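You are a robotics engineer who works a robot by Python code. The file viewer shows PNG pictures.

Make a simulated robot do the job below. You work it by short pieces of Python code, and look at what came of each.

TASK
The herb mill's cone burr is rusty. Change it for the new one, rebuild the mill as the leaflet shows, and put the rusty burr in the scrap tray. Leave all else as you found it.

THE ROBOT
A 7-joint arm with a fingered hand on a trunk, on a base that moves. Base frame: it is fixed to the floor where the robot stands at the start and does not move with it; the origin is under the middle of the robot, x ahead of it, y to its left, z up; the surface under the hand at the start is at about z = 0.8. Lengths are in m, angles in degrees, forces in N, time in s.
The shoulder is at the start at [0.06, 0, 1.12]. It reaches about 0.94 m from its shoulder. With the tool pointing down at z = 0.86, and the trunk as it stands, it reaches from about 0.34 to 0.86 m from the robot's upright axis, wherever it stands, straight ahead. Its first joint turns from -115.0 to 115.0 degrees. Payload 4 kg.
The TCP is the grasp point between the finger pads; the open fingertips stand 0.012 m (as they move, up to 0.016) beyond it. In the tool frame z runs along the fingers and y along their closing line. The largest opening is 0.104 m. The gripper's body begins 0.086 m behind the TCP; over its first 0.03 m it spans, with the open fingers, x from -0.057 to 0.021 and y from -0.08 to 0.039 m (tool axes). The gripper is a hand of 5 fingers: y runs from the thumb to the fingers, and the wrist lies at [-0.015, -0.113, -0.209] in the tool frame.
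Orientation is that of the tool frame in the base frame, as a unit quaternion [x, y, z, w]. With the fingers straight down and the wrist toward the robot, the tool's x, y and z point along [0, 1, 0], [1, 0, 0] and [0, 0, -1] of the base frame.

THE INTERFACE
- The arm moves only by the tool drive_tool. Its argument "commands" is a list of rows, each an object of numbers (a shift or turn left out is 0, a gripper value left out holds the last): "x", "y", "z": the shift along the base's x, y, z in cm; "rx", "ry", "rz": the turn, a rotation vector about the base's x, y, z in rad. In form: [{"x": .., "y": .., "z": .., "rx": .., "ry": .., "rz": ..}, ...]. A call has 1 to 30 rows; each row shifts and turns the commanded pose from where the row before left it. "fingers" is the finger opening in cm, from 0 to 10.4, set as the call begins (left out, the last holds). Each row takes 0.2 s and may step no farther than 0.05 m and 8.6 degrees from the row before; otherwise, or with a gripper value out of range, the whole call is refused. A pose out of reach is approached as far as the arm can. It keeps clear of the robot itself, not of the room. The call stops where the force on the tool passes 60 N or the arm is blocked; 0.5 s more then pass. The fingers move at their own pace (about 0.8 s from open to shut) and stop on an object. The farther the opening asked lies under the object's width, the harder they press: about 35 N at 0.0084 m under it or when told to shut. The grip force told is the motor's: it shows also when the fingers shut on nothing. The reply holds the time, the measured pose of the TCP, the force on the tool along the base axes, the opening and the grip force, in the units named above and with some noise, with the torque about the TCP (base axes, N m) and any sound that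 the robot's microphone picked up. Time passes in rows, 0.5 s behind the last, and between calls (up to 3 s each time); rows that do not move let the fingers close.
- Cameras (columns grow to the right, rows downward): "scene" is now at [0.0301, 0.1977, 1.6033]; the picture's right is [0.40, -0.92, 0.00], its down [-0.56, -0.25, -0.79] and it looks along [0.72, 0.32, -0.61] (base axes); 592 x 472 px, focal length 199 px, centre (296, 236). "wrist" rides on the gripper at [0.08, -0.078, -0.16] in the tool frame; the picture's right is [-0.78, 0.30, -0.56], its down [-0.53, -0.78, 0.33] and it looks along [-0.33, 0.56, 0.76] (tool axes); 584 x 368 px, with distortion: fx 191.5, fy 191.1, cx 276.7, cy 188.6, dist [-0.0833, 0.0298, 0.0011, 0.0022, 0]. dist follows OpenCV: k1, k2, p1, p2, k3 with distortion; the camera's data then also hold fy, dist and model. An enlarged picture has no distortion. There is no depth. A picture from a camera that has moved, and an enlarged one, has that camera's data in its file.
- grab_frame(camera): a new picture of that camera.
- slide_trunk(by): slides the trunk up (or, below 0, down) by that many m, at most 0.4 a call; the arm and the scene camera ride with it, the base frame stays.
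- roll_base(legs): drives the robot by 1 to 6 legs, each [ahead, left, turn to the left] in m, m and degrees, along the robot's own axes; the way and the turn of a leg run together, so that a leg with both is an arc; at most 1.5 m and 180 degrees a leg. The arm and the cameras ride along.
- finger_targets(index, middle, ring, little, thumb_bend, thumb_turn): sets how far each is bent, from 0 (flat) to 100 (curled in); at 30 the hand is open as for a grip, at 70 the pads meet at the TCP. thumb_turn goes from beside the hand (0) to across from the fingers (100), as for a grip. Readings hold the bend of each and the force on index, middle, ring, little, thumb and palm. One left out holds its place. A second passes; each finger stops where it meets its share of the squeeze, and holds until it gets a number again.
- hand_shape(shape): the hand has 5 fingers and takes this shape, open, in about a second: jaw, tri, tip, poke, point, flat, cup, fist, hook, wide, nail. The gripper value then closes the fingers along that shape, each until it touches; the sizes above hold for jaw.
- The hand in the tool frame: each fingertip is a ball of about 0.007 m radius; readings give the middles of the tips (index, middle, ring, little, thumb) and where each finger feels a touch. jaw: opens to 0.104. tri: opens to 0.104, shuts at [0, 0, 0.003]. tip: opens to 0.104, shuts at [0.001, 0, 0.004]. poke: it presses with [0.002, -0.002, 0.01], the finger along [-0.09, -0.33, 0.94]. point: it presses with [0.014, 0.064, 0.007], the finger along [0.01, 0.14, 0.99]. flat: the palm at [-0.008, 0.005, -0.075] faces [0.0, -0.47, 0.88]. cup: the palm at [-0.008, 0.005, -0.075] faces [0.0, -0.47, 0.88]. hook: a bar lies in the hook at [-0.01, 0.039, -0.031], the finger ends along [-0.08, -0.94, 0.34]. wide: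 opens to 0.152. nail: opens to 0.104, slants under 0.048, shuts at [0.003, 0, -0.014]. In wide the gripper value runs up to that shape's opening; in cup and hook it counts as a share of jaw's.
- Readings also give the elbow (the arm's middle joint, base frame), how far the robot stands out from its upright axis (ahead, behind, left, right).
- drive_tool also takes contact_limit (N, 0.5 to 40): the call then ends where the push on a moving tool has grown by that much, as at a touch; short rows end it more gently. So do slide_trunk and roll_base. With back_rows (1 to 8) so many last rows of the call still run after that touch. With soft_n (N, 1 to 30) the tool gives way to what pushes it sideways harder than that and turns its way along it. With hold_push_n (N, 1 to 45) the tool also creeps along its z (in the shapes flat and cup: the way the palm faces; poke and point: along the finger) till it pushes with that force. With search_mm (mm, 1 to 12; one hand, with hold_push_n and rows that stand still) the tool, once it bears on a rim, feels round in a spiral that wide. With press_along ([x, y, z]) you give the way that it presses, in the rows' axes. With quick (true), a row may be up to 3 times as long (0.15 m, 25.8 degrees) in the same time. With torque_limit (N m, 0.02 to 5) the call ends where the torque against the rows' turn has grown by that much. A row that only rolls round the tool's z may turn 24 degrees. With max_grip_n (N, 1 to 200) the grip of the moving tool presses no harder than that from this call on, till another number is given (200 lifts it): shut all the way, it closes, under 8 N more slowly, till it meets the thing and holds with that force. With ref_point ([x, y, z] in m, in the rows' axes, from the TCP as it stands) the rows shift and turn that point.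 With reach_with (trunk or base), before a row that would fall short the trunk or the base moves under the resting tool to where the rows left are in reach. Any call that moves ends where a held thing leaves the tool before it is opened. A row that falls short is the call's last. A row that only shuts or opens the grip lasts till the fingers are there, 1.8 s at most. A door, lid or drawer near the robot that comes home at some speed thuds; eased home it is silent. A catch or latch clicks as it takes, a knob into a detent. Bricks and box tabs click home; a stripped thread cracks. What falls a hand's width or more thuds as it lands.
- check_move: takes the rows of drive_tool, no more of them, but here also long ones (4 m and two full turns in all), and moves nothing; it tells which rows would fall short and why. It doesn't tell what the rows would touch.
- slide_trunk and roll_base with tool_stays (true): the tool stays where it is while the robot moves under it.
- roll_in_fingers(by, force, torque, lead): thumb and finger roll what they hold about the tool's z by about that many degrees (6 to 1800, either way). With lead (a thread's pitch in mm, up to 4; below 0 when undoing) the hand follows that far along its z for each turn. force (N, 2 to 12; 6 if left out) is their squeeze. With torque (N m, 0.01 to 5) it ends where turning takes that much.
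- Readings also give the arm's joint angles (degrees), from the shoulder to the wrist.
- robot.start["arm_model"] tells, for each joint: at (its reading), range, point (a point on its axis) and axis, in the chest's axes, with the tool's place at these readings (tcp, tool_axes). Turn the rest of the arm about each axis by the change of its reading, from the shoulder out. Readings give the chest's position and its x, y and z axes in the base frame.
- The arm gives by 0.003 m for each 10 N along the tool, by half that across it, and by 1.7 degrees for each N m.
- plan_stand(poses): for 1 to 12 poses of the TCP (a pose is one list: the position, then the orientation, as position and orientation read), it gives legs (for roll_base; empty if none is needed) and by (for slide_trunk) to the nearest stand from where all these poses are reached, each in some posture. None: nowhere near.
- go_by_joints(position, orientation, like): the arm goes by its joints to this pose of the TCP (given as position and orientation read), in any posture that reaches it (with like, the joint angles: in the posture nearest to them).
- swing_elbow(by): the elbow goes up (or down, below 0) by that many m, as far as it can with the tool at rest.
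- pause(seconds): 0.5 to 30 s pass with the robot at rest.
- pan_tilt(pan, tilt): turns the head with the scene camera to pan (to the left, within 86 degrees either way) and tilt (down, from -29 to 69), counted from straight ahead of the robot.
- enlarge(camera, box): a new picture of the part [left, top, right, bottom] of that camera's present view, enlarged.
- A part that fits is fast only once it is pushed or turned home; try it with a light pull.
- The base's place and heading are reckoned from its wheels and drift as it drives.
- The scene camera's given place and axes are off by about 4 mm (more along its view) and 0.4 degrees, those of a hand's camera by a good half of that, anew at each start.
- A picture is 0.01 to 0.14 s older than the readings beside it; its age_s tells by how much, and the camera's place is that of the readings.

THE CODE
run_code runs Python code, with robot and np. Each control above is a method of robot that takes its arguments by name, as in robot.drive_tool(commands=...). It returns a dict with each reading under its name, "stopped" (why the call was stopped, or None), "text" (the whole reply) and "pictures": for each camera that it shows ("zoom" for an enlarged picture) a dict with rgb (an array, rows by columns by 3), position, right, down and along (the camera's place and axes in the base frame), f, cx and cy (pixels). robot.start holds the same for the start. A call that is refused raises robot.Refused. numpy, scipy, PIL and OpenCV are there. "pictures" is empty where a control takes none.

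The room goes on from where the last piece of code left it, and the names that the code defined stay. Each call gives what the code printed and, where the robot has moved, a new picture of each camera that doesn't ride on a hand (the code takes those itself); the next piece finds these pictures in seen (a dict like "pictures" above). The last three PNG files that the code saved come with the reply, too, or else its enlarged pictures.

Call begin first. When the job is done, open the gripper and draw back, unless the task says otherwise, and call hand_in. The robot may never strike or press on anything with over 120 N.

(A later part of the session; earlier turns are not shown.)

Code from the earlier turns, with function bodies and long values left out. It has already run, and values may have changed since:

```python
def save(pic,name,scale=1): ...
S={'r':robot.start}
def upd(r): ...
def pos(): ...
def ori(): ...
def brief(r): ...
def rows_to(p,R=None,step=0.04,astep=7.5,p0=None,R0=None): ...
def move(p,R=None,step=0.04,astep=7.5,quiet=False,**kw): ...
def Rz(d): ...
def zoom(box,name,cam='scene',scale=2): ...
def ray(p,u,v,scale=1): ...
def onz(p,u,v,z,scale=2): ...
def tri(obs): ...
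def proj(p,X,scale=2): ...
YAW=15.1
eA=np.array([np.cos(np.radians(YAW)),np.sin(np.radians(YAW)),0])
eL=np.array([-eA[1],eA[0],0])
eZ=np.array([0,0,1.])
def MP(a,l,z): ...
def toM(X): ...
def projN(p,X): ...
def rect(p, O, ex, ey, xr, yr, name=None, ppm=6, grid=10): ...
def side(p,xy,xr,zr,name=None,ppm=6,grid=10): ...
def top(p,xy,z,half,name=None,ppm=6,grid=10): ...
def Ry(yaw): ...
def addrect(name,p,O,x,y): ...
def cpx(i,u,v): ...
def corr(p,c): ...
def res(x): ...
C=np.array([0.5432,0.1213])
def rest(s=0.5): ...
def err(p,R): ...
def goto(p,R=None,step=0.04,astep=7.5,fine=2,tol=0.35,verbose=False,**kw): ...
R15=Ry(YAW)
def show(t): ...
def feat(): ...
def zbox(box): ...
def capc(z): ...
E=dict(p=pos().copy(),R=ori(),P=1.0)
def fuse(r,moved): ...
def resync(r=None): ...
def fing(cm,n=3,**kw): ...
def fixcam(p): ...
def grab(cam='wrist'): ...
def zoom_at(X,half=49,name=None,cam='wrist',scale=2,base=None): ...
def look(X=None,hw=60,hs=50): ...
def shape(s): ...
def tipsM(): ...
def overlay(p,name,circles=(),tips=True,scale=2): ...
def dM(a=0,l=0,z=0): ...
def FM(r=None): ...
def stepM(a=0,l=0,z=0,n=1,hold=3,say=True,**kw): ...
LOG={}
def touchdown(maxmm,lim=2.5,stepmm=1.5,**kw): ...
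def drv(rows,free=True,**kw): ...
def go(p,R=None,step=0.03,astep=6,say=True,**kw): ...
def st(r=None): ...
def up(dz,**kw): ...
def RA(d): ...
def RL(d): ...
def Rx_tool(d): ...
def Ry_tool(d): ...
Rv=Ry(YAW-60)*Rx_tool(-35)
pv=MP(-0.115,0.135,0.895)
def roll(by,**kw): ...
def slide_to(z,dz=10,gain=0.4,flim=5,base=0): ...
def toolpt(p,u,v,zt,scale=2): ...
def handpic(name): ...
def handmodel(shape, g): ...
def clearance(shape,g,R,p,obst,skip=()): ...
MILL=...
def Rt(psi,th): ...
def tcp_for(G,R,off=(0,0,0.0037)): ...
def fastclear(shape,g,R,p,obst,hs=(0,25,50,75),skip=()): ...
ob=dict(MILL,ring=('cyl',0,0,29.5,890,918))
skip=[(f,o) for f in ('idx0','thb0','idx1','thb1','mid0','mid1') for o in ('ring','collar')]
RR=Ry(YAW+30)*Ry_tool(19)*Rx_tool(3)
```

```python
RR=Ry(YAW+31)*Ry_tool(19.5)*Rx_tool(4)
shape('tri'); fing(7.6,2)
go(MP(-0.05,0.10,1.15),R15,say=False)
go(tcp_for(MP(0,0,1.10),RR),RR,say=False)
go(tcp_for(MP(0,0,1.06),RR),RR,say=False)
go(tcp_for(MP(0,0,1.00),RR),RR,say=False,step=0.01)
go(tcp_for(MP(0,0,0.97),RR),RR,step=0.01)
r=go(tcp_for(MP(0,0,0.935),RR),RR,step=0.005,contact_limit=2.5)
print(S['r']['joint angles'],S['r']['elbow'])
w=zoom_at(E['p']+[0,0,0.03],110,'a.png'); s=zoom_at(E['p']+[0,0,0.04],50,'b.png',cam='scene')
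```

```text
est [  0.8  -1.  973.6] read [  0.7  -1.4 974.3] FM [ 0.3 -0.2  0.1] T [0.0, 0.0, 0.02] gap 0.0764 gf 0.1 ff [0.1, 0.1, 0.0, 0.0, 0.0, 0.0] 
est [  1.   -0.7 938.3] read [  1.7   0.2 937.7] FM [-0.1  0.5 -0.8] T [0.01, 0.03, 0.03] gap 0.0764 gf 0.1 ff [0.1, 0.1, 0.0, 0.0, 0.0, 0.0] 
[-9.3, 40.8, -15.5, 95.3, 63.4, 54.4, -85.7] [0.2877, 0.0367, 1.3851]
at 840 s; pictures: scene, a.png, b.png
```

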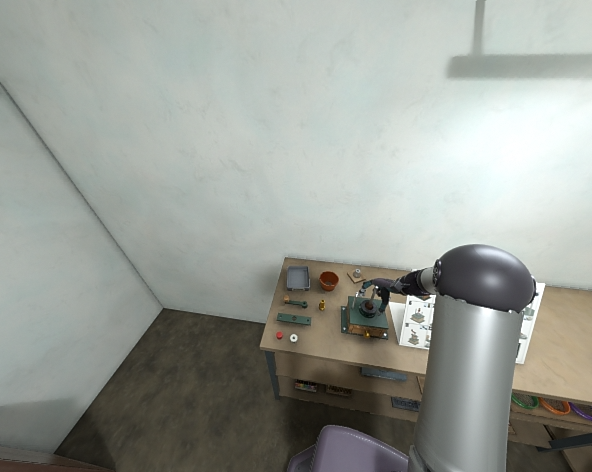

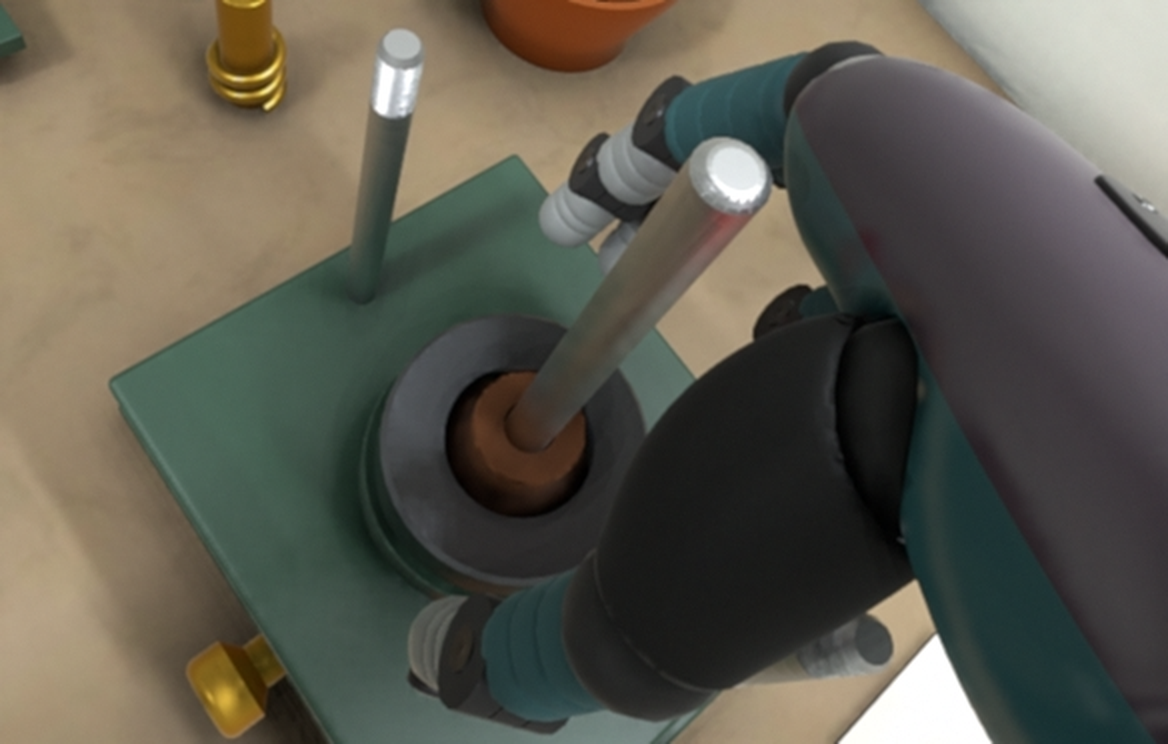

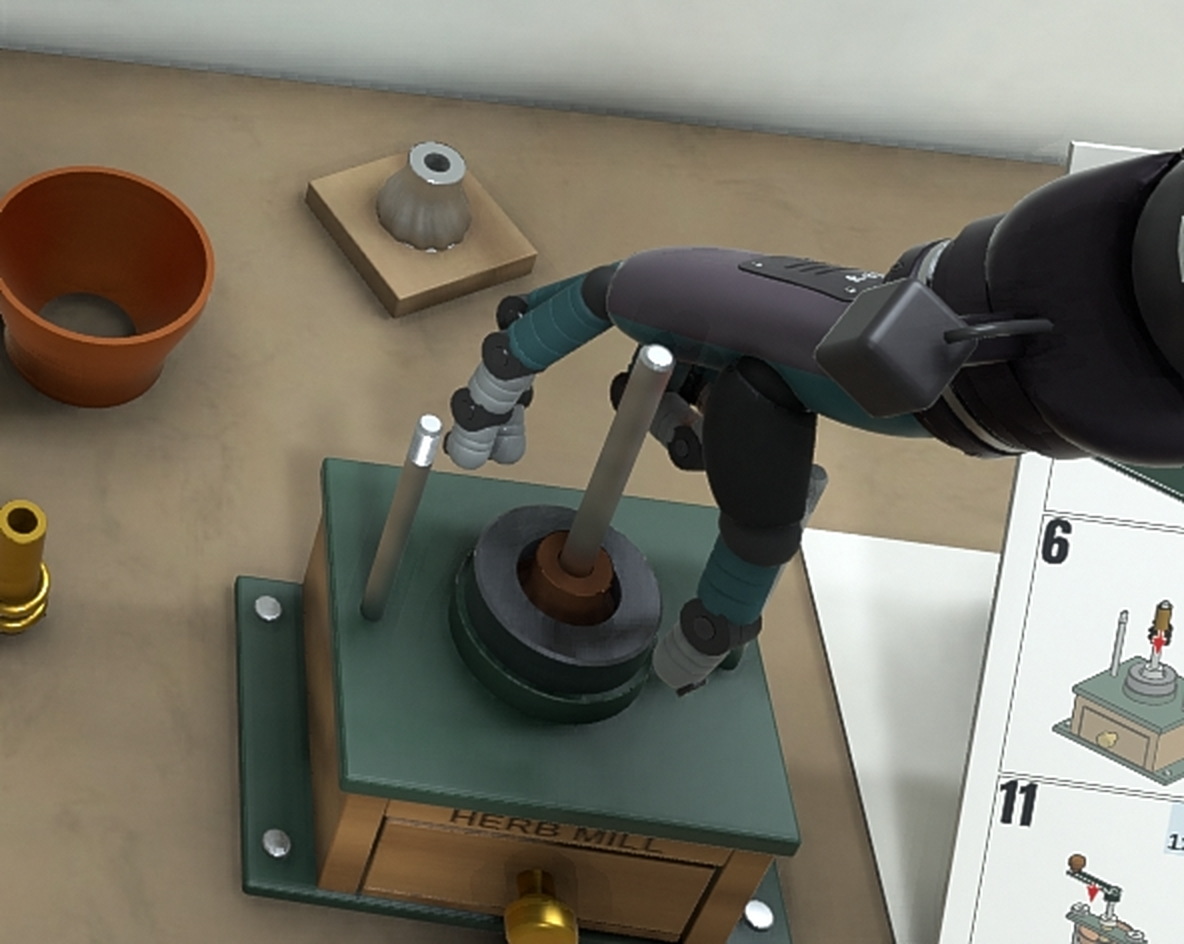

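```python
r=go(tcp_for(MP(0,0,0.911),RR),RR,step=0.002,contact_limit=2.5); rest(); st(); print(tipsM())
w=zoom_at(E['p']+[0,0,0.03],110,'a.png'); s=zoom_at(E['p']+[0,0,0.04],50,'b.png',cam='scene')
```

```text
est [  1.1  -0.8 914.6] read [  2.5  -0.  915.1] FM [-1.5 -0.4 -0.9] T [-0.02, 0.0, 0.01] gap 0.0764 gf 0.0 ff [0.0, 0.2, 0.1, 0.0, 0.0, 0.0] 
est [  1.1  -0.8 914.6] read [  2.6  -0.1 915. ] FM [-0.2 -0.2 -0.2] T [-0.02, 0.0, -0.01] gap 0.0764 gf 0.1 ff [0.1, 0.0, 0.0, 0.0, 0.0, 0.0] 
[[34.2, 31.4, 911.1], [42.3, 17.2, 905.2], [20.7, -38.2, 959.2], [26.1, -50.4, 960.8], [-38.2, -25.1, 914.6]]
at 843 s; pictures: scene, a.png, b.png
```

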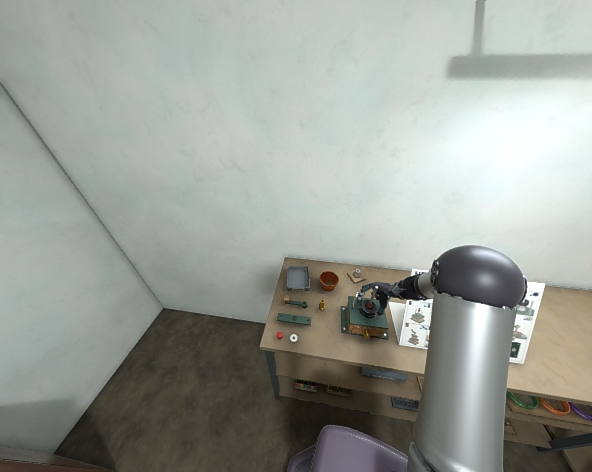

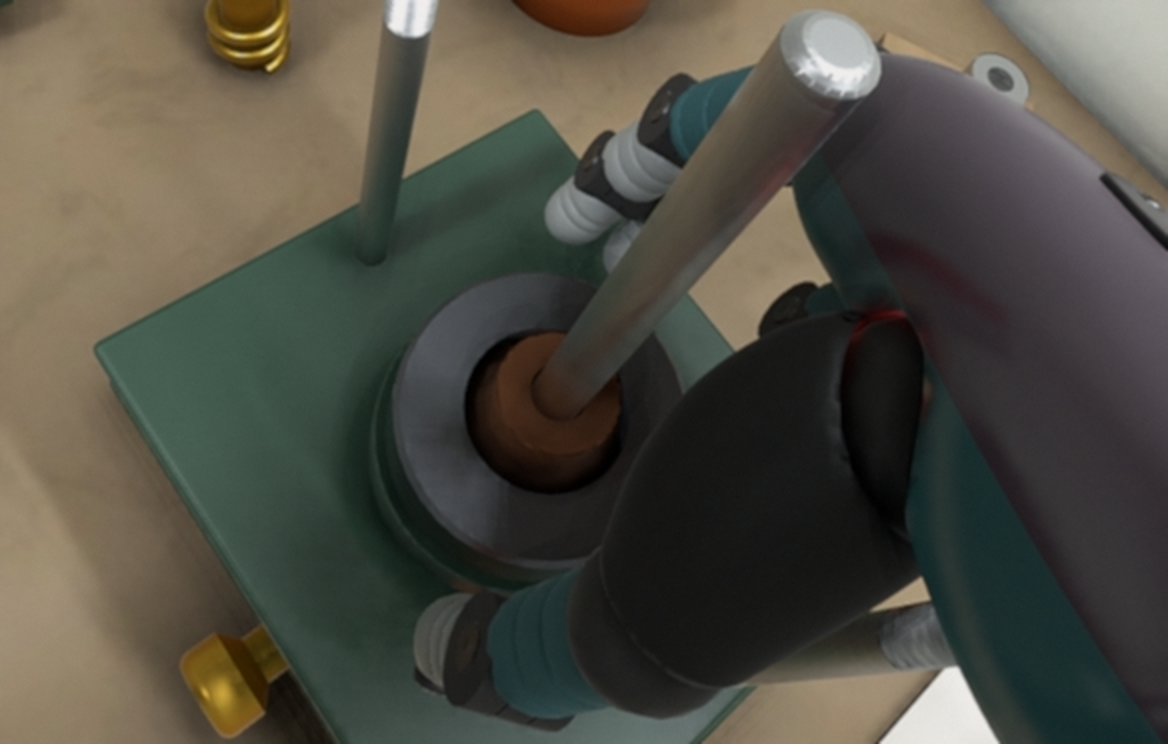

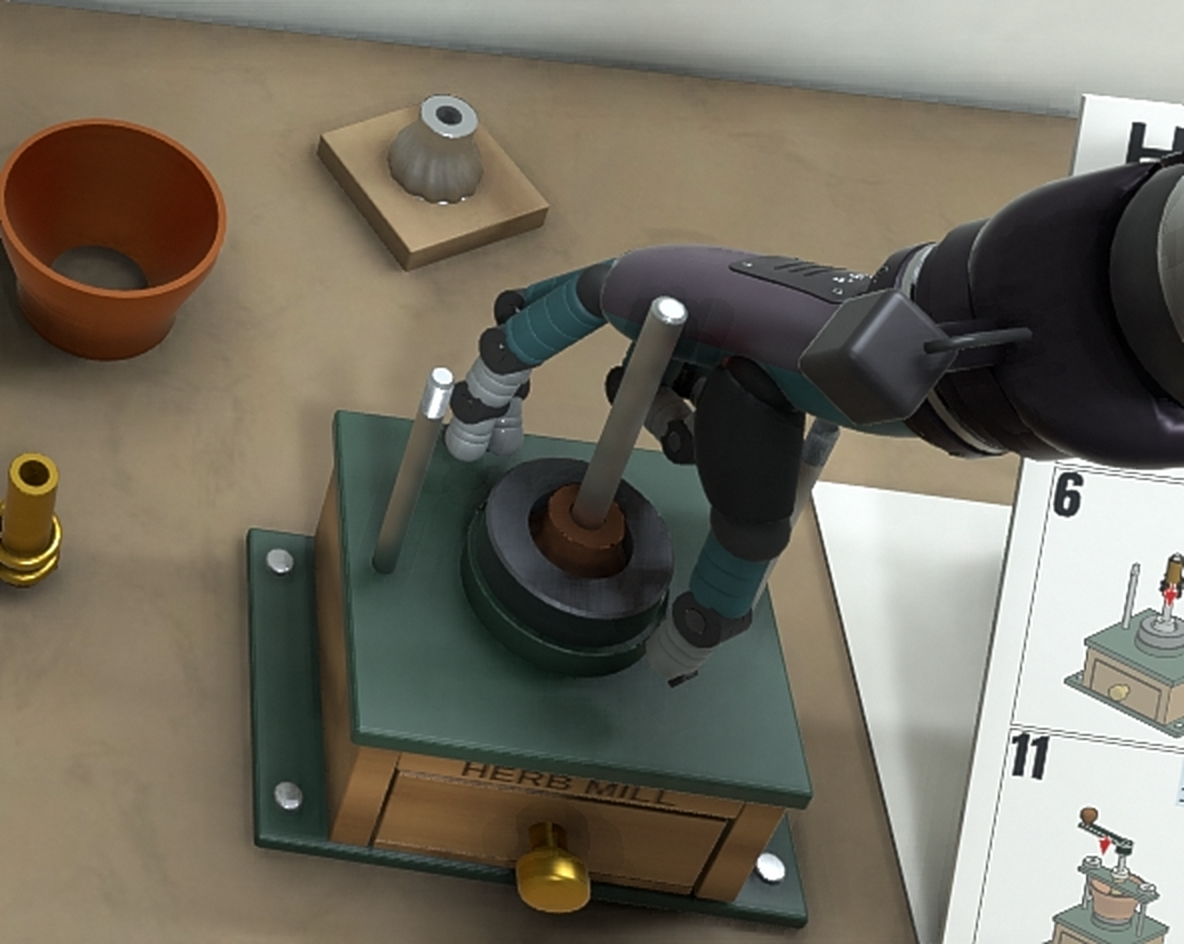

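```python
stepM(z=-1.0,contact_limit=2.5)
r=fing(0,7,max_grip_n=14); st(); print(tipsM(),r.get('touch'))
w0=zoom_at(MP(0,0,0.915),70,'c.png')
LOG['ring_take']=dict(p=E['p'].copy(),pic=w0)
for dz in [1,2,3,4,5]:
    r=stepM(z=dz,n=2)
    if abs(FM()[2])>6: break
w=zoom_at(E['p'],70,'a.png'); s=zoom_at(E['p']+[0,0,0.04],50,'b.png',cam='scene')
```

```text
est [  1.1  -0.8 913.6] read [  1.4  -1.  915.8] FM [-0.1  0.2  0.1] T [0.04, 0.0, 0.03] gap 0.0764 ff [0.0, 0.0, 0.0, 0.1, 0.0, 0.1]  []
est [  1.1  -0.8 913.6] read [  1.9  -0.8 915.7] FM [0.7 0.4 0.2] T [0.0, -0.03, 0.0] gap 0.0512 gf 14.4 ff [7.3, 7.3, 0.0, 0.0, 12.3, 0.0] 
[[22.2, 24.1, 910.3], [31.0, 11.3, 905.2], [21.8, -40.5, 964.9], [29.0, -50.4, 966.2], [-29.4, -19.4, 913.3]] [[0.0081, 0.0274, 0.0043], [-0.0074, 0.0285, 0.0065], None, None, [0.0005, -0.0294, 0.0031]]
est [  1.1  -0.8 914.6] read [  1.7  -0.7 916.1] FM [ 2.3  0.5 -0. ] T [-0.02, -0.03, 0.03] gap 0.0506 ff [6.9, 7.4, 0.0, 0.0, 12.3, 0.1]  []
est [  1.1  -0.8 916.6] read [  0.4  -0.3 915.6] FM [1.1 0.2 0. ] T [0.04, -0.02, 0.06] gap 0.0504 ff [6.8, 6.7, 0.1, 0.0, 12.5, 0.0]  []
est [  1.1  -0.8 919.6] read [  0.5  -0.  918.8] FM [-0.2  0.1 -1.5] T [-0.01, -0.01, 0.02] gap 0.0499 ff [6.9, 5.9, 0.0, 0.0, 12.9, 0.1]  []
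est [  1.1  -0.8 923.6] read [  1.2  -1.3 923.6] FM [-0.1  0.1 -1.7] T [0.0, 0.02, 0.0] gap 0.0496 ff [6.8, 5.9, 0.0, 0.1, 13.0, 0.1]  []
est [  1.1  -0.8 928.6] read [  0.9  -0.  928.6] FM [ 0.   0.1 -1.3] T [-0.02, 0.0, 0.01] gap 0.0496 ff [6.8, 6.2, 0.1, 0.1, 13.0, 0.0]  []
at 852 s; pictures: scene, c.png, a.png, b.png
```

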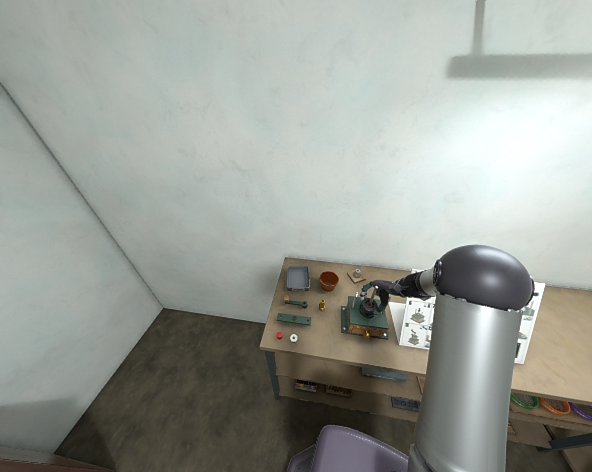

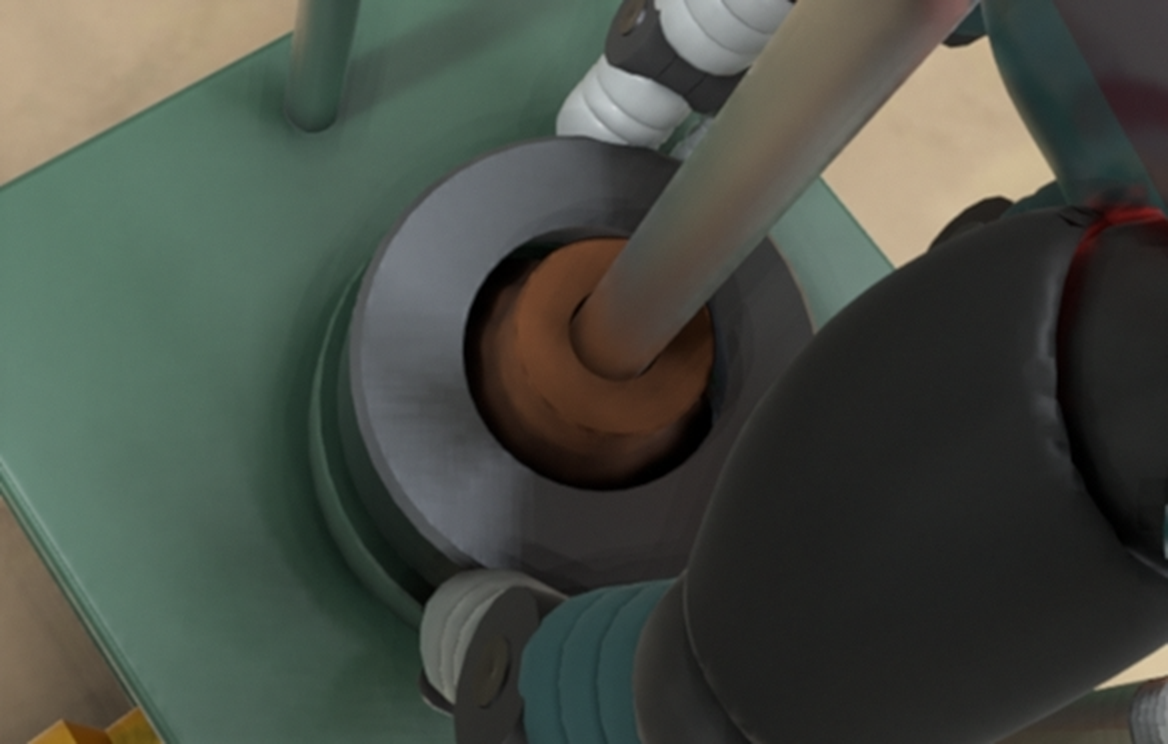

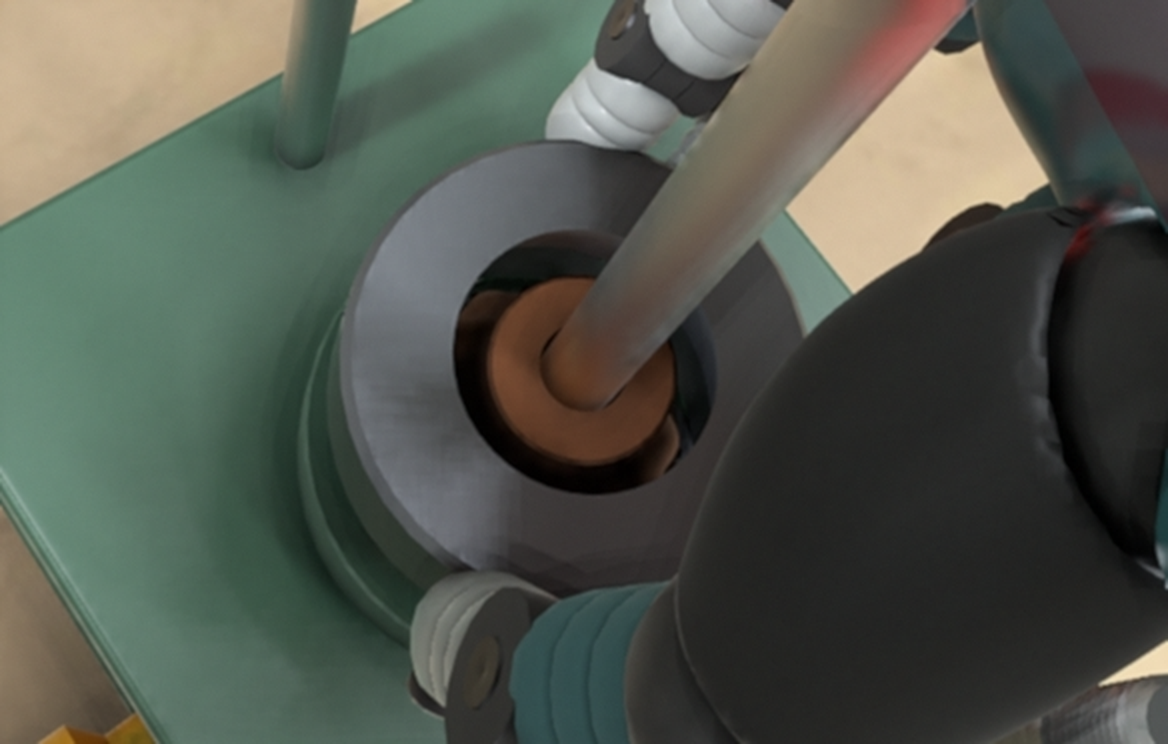

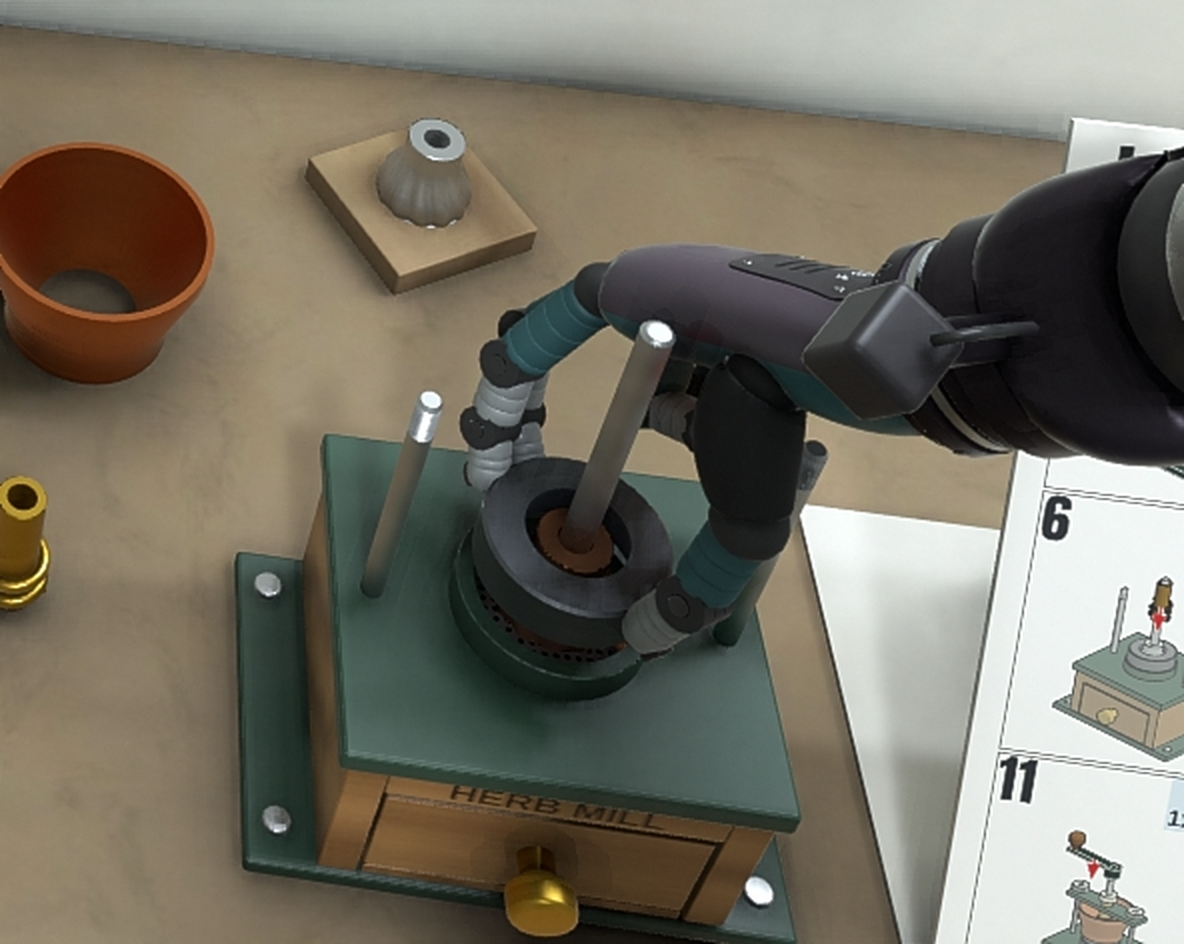

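```python
r=go(E['p']*[1,1,0]+[0,0,1.085],step=0.005,contact_limit=4)
w=zoom_at(E['p'],70,'a.png'); s=zoom_at(E['p'],40,'b.png',cam='scene')
PARK=dict(cap=('cyl',-112,333,12,800,818),spacer=('cyl',-112,274,14,800,813),bridge=('box',(-57,211,800),(-25,357,824)),crank=('box',(22,236,800),(48,345,840)),sleeve=('cyl',35,172,13,800,861),hopper=('cyl',165,150,47,800,861),tray=('box',(105,245,800),(255,370,830)),flange=('box',(-60,-90,800),(60,90,811)),knob=('box',(-85,-10,830),(-60,10,855)),leaf=('box',(-80,-600,800),(110,-145,1045)))
ALL=dict(MILL,**PARK)
for dy in [0,-20,-40,-60,-80]:
    for a_,l_ in [(-105,160),(-100,180)]:
        R=Rz(dy)*RR; o_={k:v for k,v in ALL.items() if k!='bench'}
        print(dy,a_,l_,fastclear('tri',76,R,tcp_for(MP(a_/1000,l_/1000,0.812),R),o_,hs=(0,20,50,100,150)))
```

```text
est [   1.3   -0.7 1085.1] read [   1.8   -0.5 1085.5] FM [-0.   0.3 -2.6] T [0.0, 0.0, -0.01] gap 0.0496 gf 14.0 ff [7.7, 6.5, 0.0, 0.1, 13.4, 0.0] 
0 -105 160 (13.2, 'idx1', 'bridge', 0)
0 -100 180 (-4.6, 'idx0', 'bridge', 0)
-20 -105 160 (11.8, 'palm2', 'plate', 0)
-20 -100 180 (5.6, 'idx0', 'bridge', 0)
-40 -105 160 (17.6, 'palm2', 'plate', 0)
-40 -100 180 (21.2, 'idx0', 'bridge', 0)
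-60 -105 160 (24.0, 'mid1', 'flange', 0)
-60 -100 180 (37.2, 'idx0', 'bridge', 0)
-80 -105 160 (17.3, 'mid1', 'flange', 0)
-80 -100 180 (32.2, 'mid1', 'flange', 0)
at 860 s; pictures: scene, a.png, b.png
```

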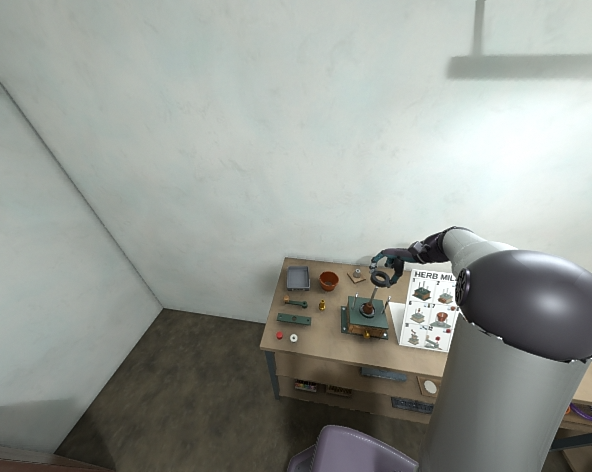

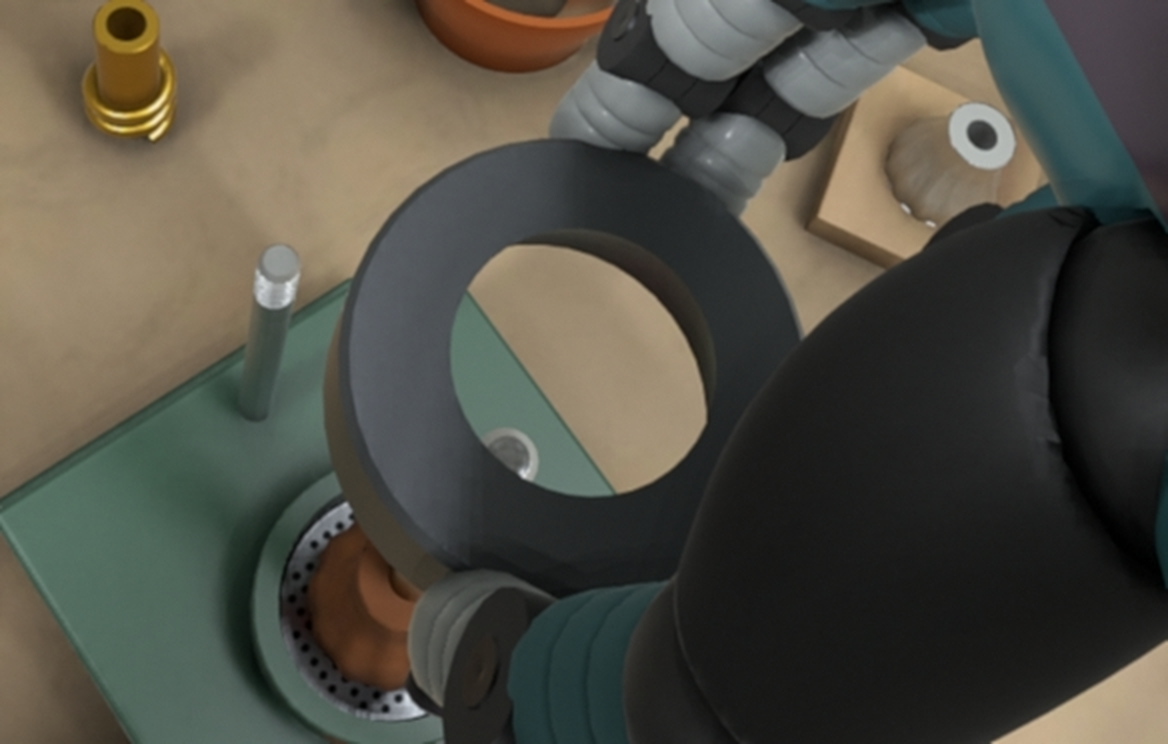

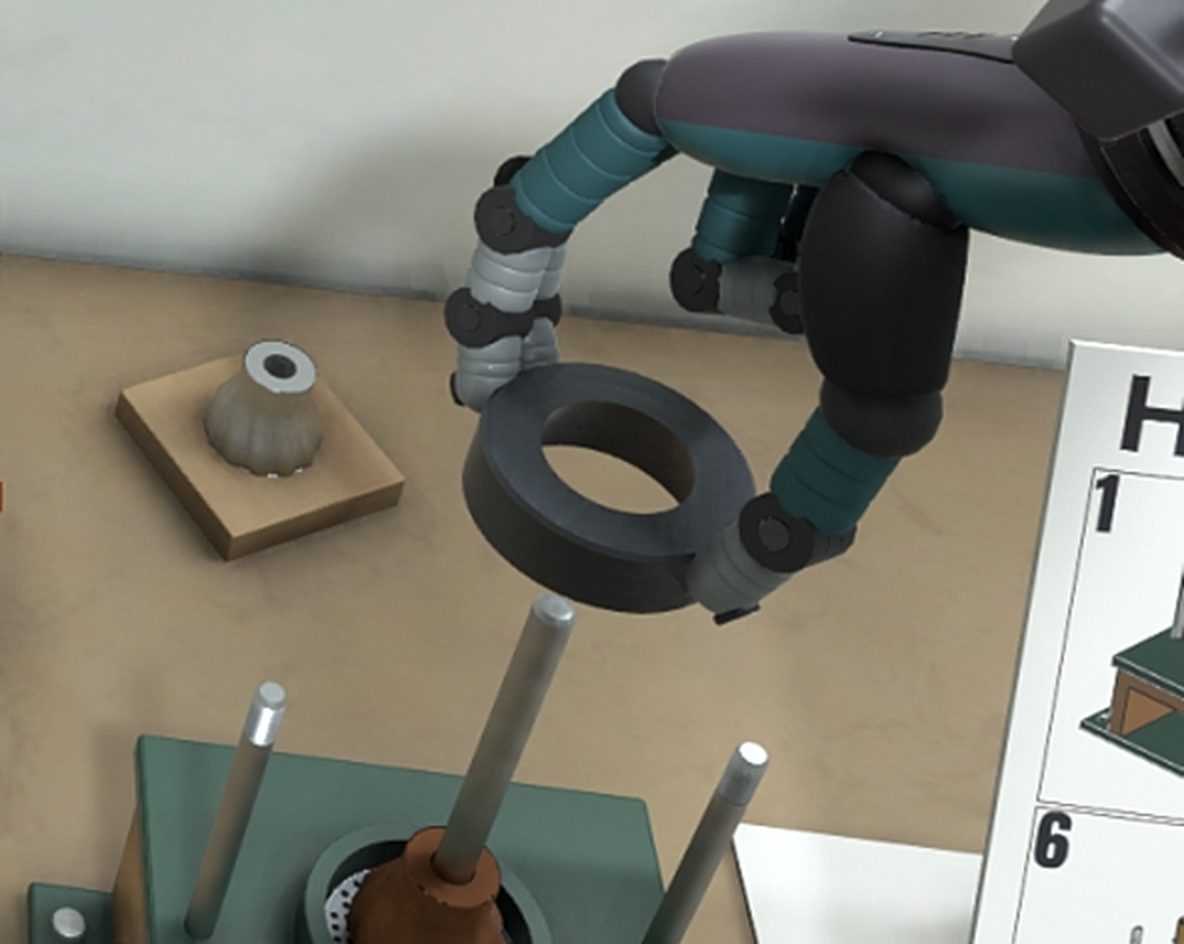

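```python
RRp=Rz(-40)*RR
pk=tcp_for(MP(-0.10,0.168,0.812),RRp)
rows=rows_to(pk+[0,0,0.27],RRp,p0=E['p'],R0=E['R'])+rows_to(pk,RRp,p0=pk+[0,0,0.27],R0=RRp)
t=robot.check_move(commands=rows)['text']; print(t)
if t.startswith('every row'):
    go(pk+[0,0,0.27],RRp,step=0.015,astep=3)
    go(pk+[0,0,0.05],step=0.015,say=False); go(pk+[0,0,0.016],step=0.008)
    print(S['r']['joint angles'],S['r']['elbow'])
    r=touchdown(27,lim=4); rest(); st()
    LOG['ring_park']=(E['p'].copy(),E['R'])
    w=zoom_at(E['p'],70,'a.png'); s=zoom_at(E['p'],50,'b.png',cam='scene')
```

```text
every row is in reach
fingertips at the last pose, as now bent (base frame): [[0.433, 0.27, 0.813], [0.435, 0.255, 0.807], [0.409, 0.211, 0.87], [0.408, 0.199, 0.87], [0.368, 0.253, 0.815]]
est [-100.   166.8 1085.3] read [-100.3  167.1 1084.9] FM [-0.4 -0.2 -1.7] T [0.01, -0.02, -0.02] gap 0.0495 gf 13.8 ff [7.7, 6.5, 0.0, 0.0, 13.1, 0.1] 
est [-100.1  166.9  831.4] read [-100.7  167.4  831.2] FM [-0.1  0.2 -1.7] T [0.02, -0.02, 0.03] gap 0.0488 gf 14.2 ff [7.6, 7.0, 0.1, 0.0, 13.5, 0.0] 
[-13.6, 44.5, 19.5, 128.4, 14.6, -30.2, 7.6] [0.2979, 0.0579, 1.3696]
est [-100.1  166.9  819.2] read [-99.8 167.  819.2] FM [ 1.  -0.2 -0.2] T [-0.01, -0.04, 0.02] gap 0.0491 gf 13.8 ff [8.2, 6.5, 0.0, 0.0, 13.6, 0.0] ['stopped in row 10: the force on the tool changed by as much as was asked; the commanded pose now lies on the r']
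est [-100.1  166.9  819.2] read [-100.2  167.4  819.1] FM [ 0.2 -0.4 -0.3] T [-0.02, -0.07, -0.02] gap 0.0491 gf 13.9 ff [8.3, 6.7, 0.1, 0.1, 13.4, 0.0]
at 873 s; pictures: scene, a.png, b.png
```

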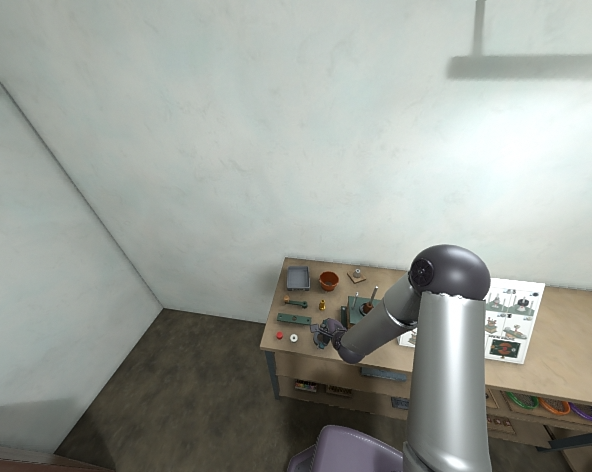

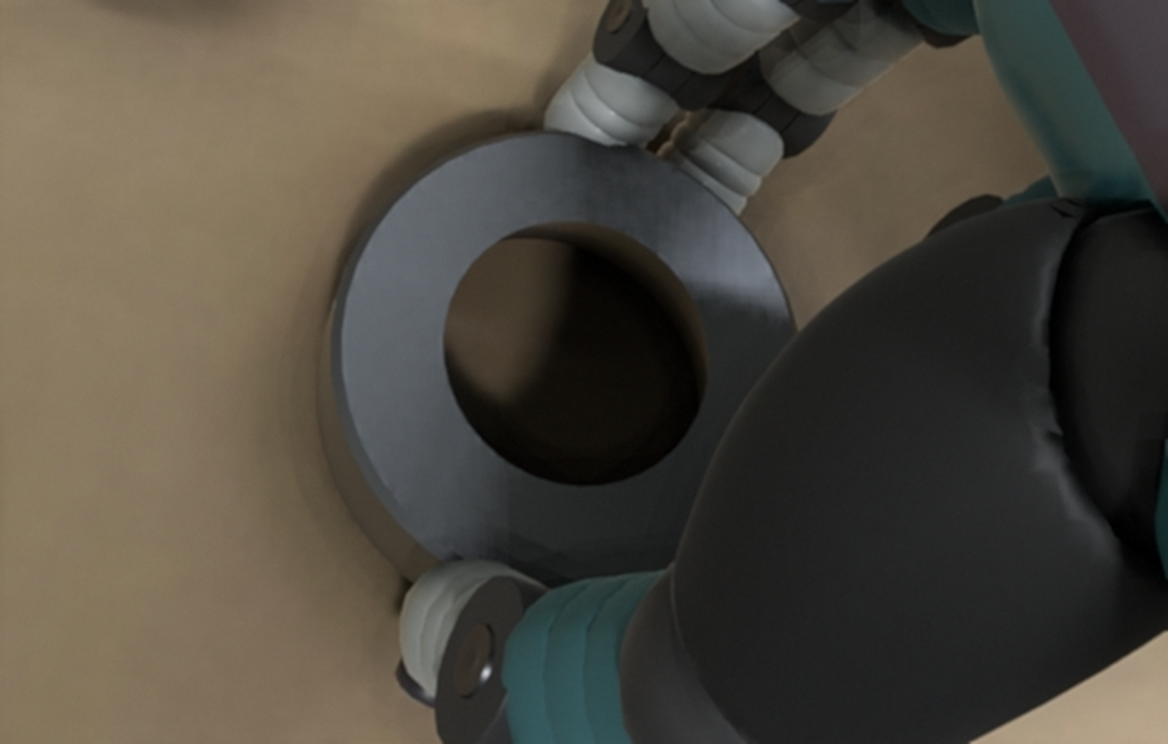

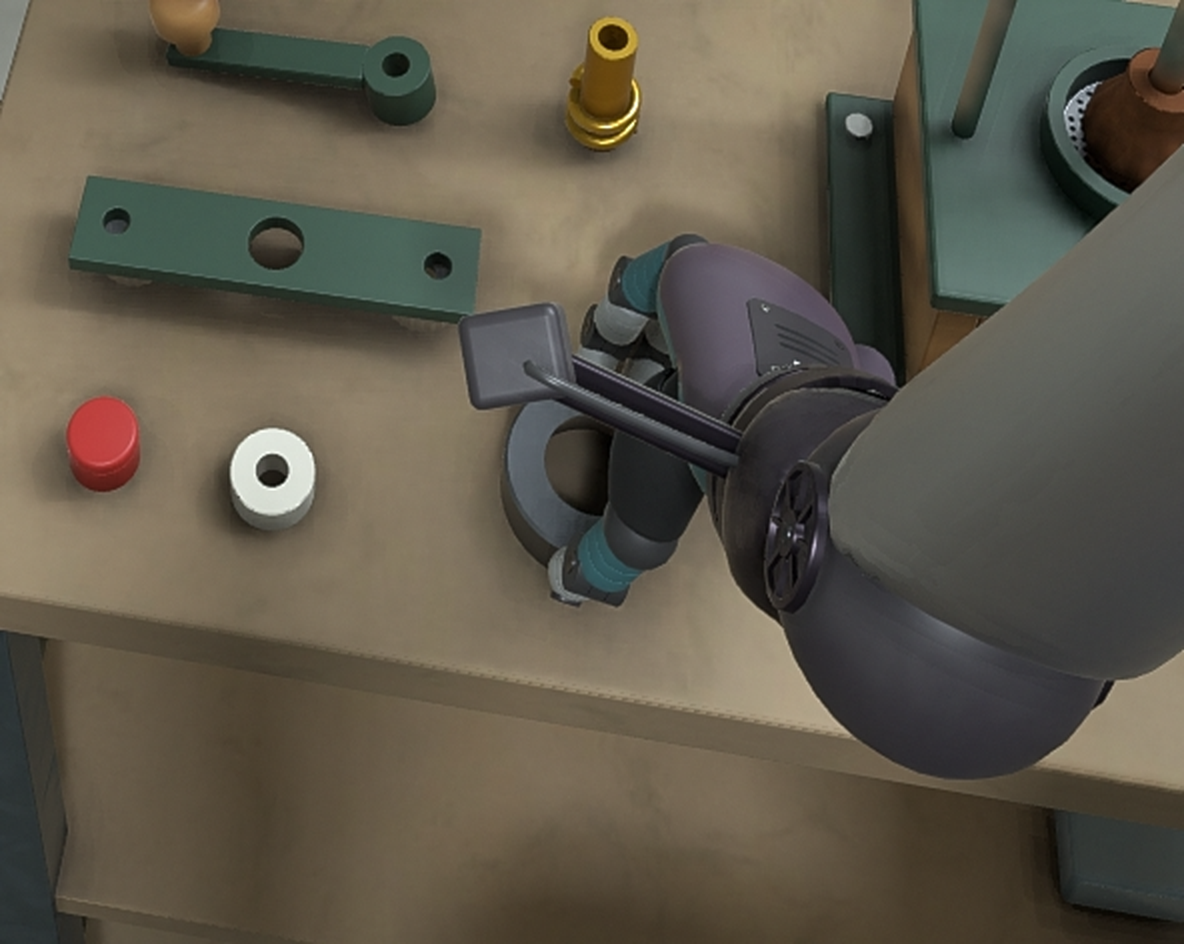

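```python
stepM(z=-0.7)
r=fing(7.6,4); st()
up(0.02,step=0.005,say=False); up(0.05,step=0.02)
w=zoom_at(MP(-0.10,0.168,0.82),60); top(w,MP(-0.10,0.168,0),0.8205,45,'c.png',ppm=10,grid=5); LOG['ring_pic']=w
go(E['p']*[1,1,0]+[0,0,1.08],say=False)
fing(4,2)
go(MP(-0.115,0.135,1.08),Rv,say=False); go(pv-[0,0,0.0]); rest()
zS3=zoom_at(MP(0,0,0.92),49); LOG['side_cone_old']=zS3
side(zS3,C,(-45,45),(870,950),'a.png',ppm=11,grid=5)
go(MP(-0.115,0.135,1.09),say=False)
```

```text
est [-100.1  166.9  818.5] read [-99.3 168.  820.7] FM [-0.8  0.7  2.1] T [0.0, -0.05, 0.01] gap 0.0487 ff [7.1, 6.6, 0.0, 0.0, 13.8, 0.0]  []
est [-100.1  166.9  818.5] read [-99.5 168.2 821. ] FM [-0.2  0.3  0.1] T [-0.03, -0.04, -0.02] gap 0.0768 gf 0.0 ff [0.0, 0.0, 0.1, 0.0, 0.0, 0.0] 
est [-100.3  166.7  889.1] read [-100.6  166.8  889.2] FM [-0.1 -0.3 -0.3] T [0.0, 0.02, 0.03] gap 0.0768 gf 0.1 ff [0.1, 0.0, 0.0, 0.0, 0.0, 0.0] 
est [-115.2  134.8  895. ] read [-115.7  134.1  894.9] FM [ 0.2 -0.1 -0.8] T [0.0, 0.05, 0.01] gap 0.0398 gf 0.1 ff [0.1, 0.1, 0.0, 0.1, 0.0, 0.1]
at 891 s; pictures: scene, c.png, a.png
```

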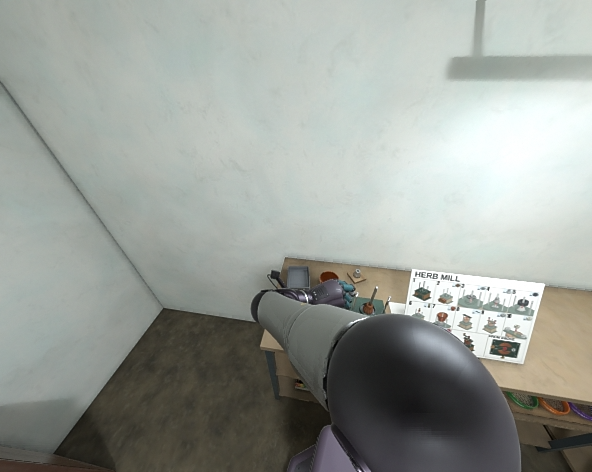

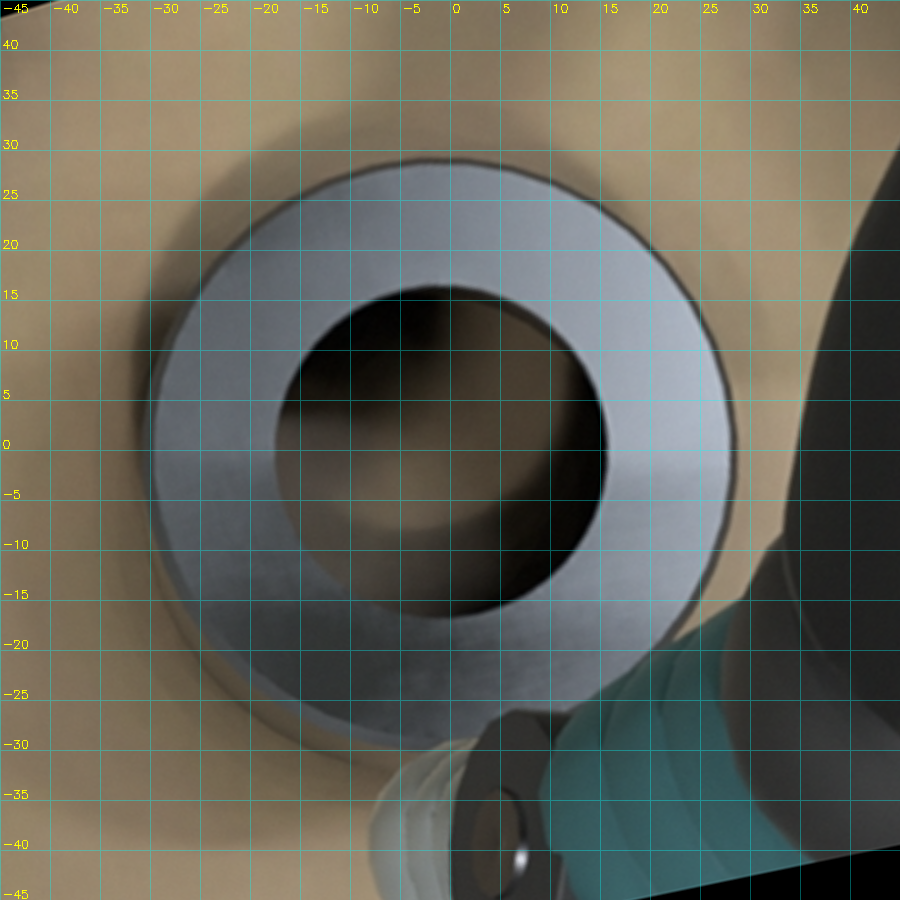

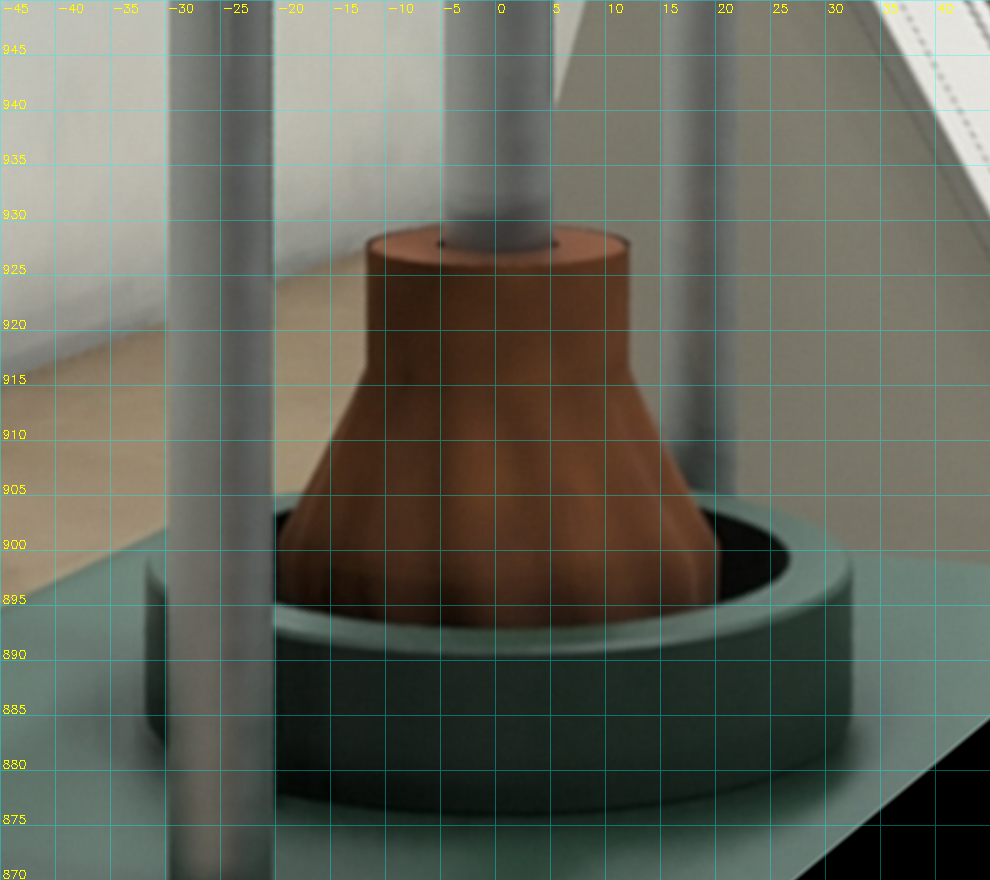

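```python
RC=Ry(YAW+31)*Ry_tool(19)*Rx_tool(1.5)
print(clearance('tri',40,RC,tcp_for(MP(0,0,0.9225),RC),MILL)[:5])
go(MP(-0.04,0.06,1.11),R15,say=False)
OFFC=(0,-0.0012,0.0037)
go(tcp_for(MP(0,0,1.10),RC,OFFC),RC,say=False)
go(tcp_for(MP(0,0,1.06),RC,OFFC),RC,say=False)
go(tcp_for(MP(0,0,1.00),RC,OFFC),RC,say=False,step=0.01,contact_limit=3)
go(tcp_for(MP(0,0,0.95),RC,OFFC),RC,step=0.005,contact_limit=3)
r=go(tcp_for(MP(0,0,0.9222),RC,OFFC),RC,step=0.003,contact_limit=2.5); rest(); st(); print(tipsM())
w=zoom_at(MP(0,0,0.92),60); overlay(w,'a.png',[(MP(0,0,0.928),0.012)]); s=zoom_at(E['p']+[0,0,0.04],50,'b.png',cam='scene')
```

```text
[(3.9, 'palm0', 'spindle'), (9.7, 'thb2', 'postR'), (12.9, 'mid0', 'collar'), (13.2, 'lit0', 'postR'), (13.9, 'rng0', 'postR')]
est [  1.8  -0.3 953.8] read [  2.1  -0.3 955.3] FM [-0.3 -0.6  0.8] T [-0.02, -0.01, -0.03] gap 0.0398 gf 0.0 ff [0.0, 0.0, 0.1, 0.0, 0.0, 0.0] 
est [  1.7  -0.2 925.6] read [  1.3   0.3 925.3] FM [-0.6  0.6  0.6] T [-0.01, 0.01, -0.02] gap 0.0398 gf 0.2 ff [0.0, 0.0, 0.0, 0.0, 0.1, 0.0] 
est [  1.7  -0.2 925.6] read [  1.1   0.4 925.2] FM [ 0.1 -0.   0.2] T [-0.03, -0.03, 0.01] gap 0.0398 gf 0.1 ff [0.1, 0.0, 0.0, 0.0, 0.0, 0.0] 
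[[19.6, 22.7, 924.2], [28.9, 8.0, 917.9], [18.4, -38.8, 969.8], [24.1, -50.3, 972.9], [-23.1, -14.1, 923.9]]
at 906 s; pictures: scene, a.png, b.png
```

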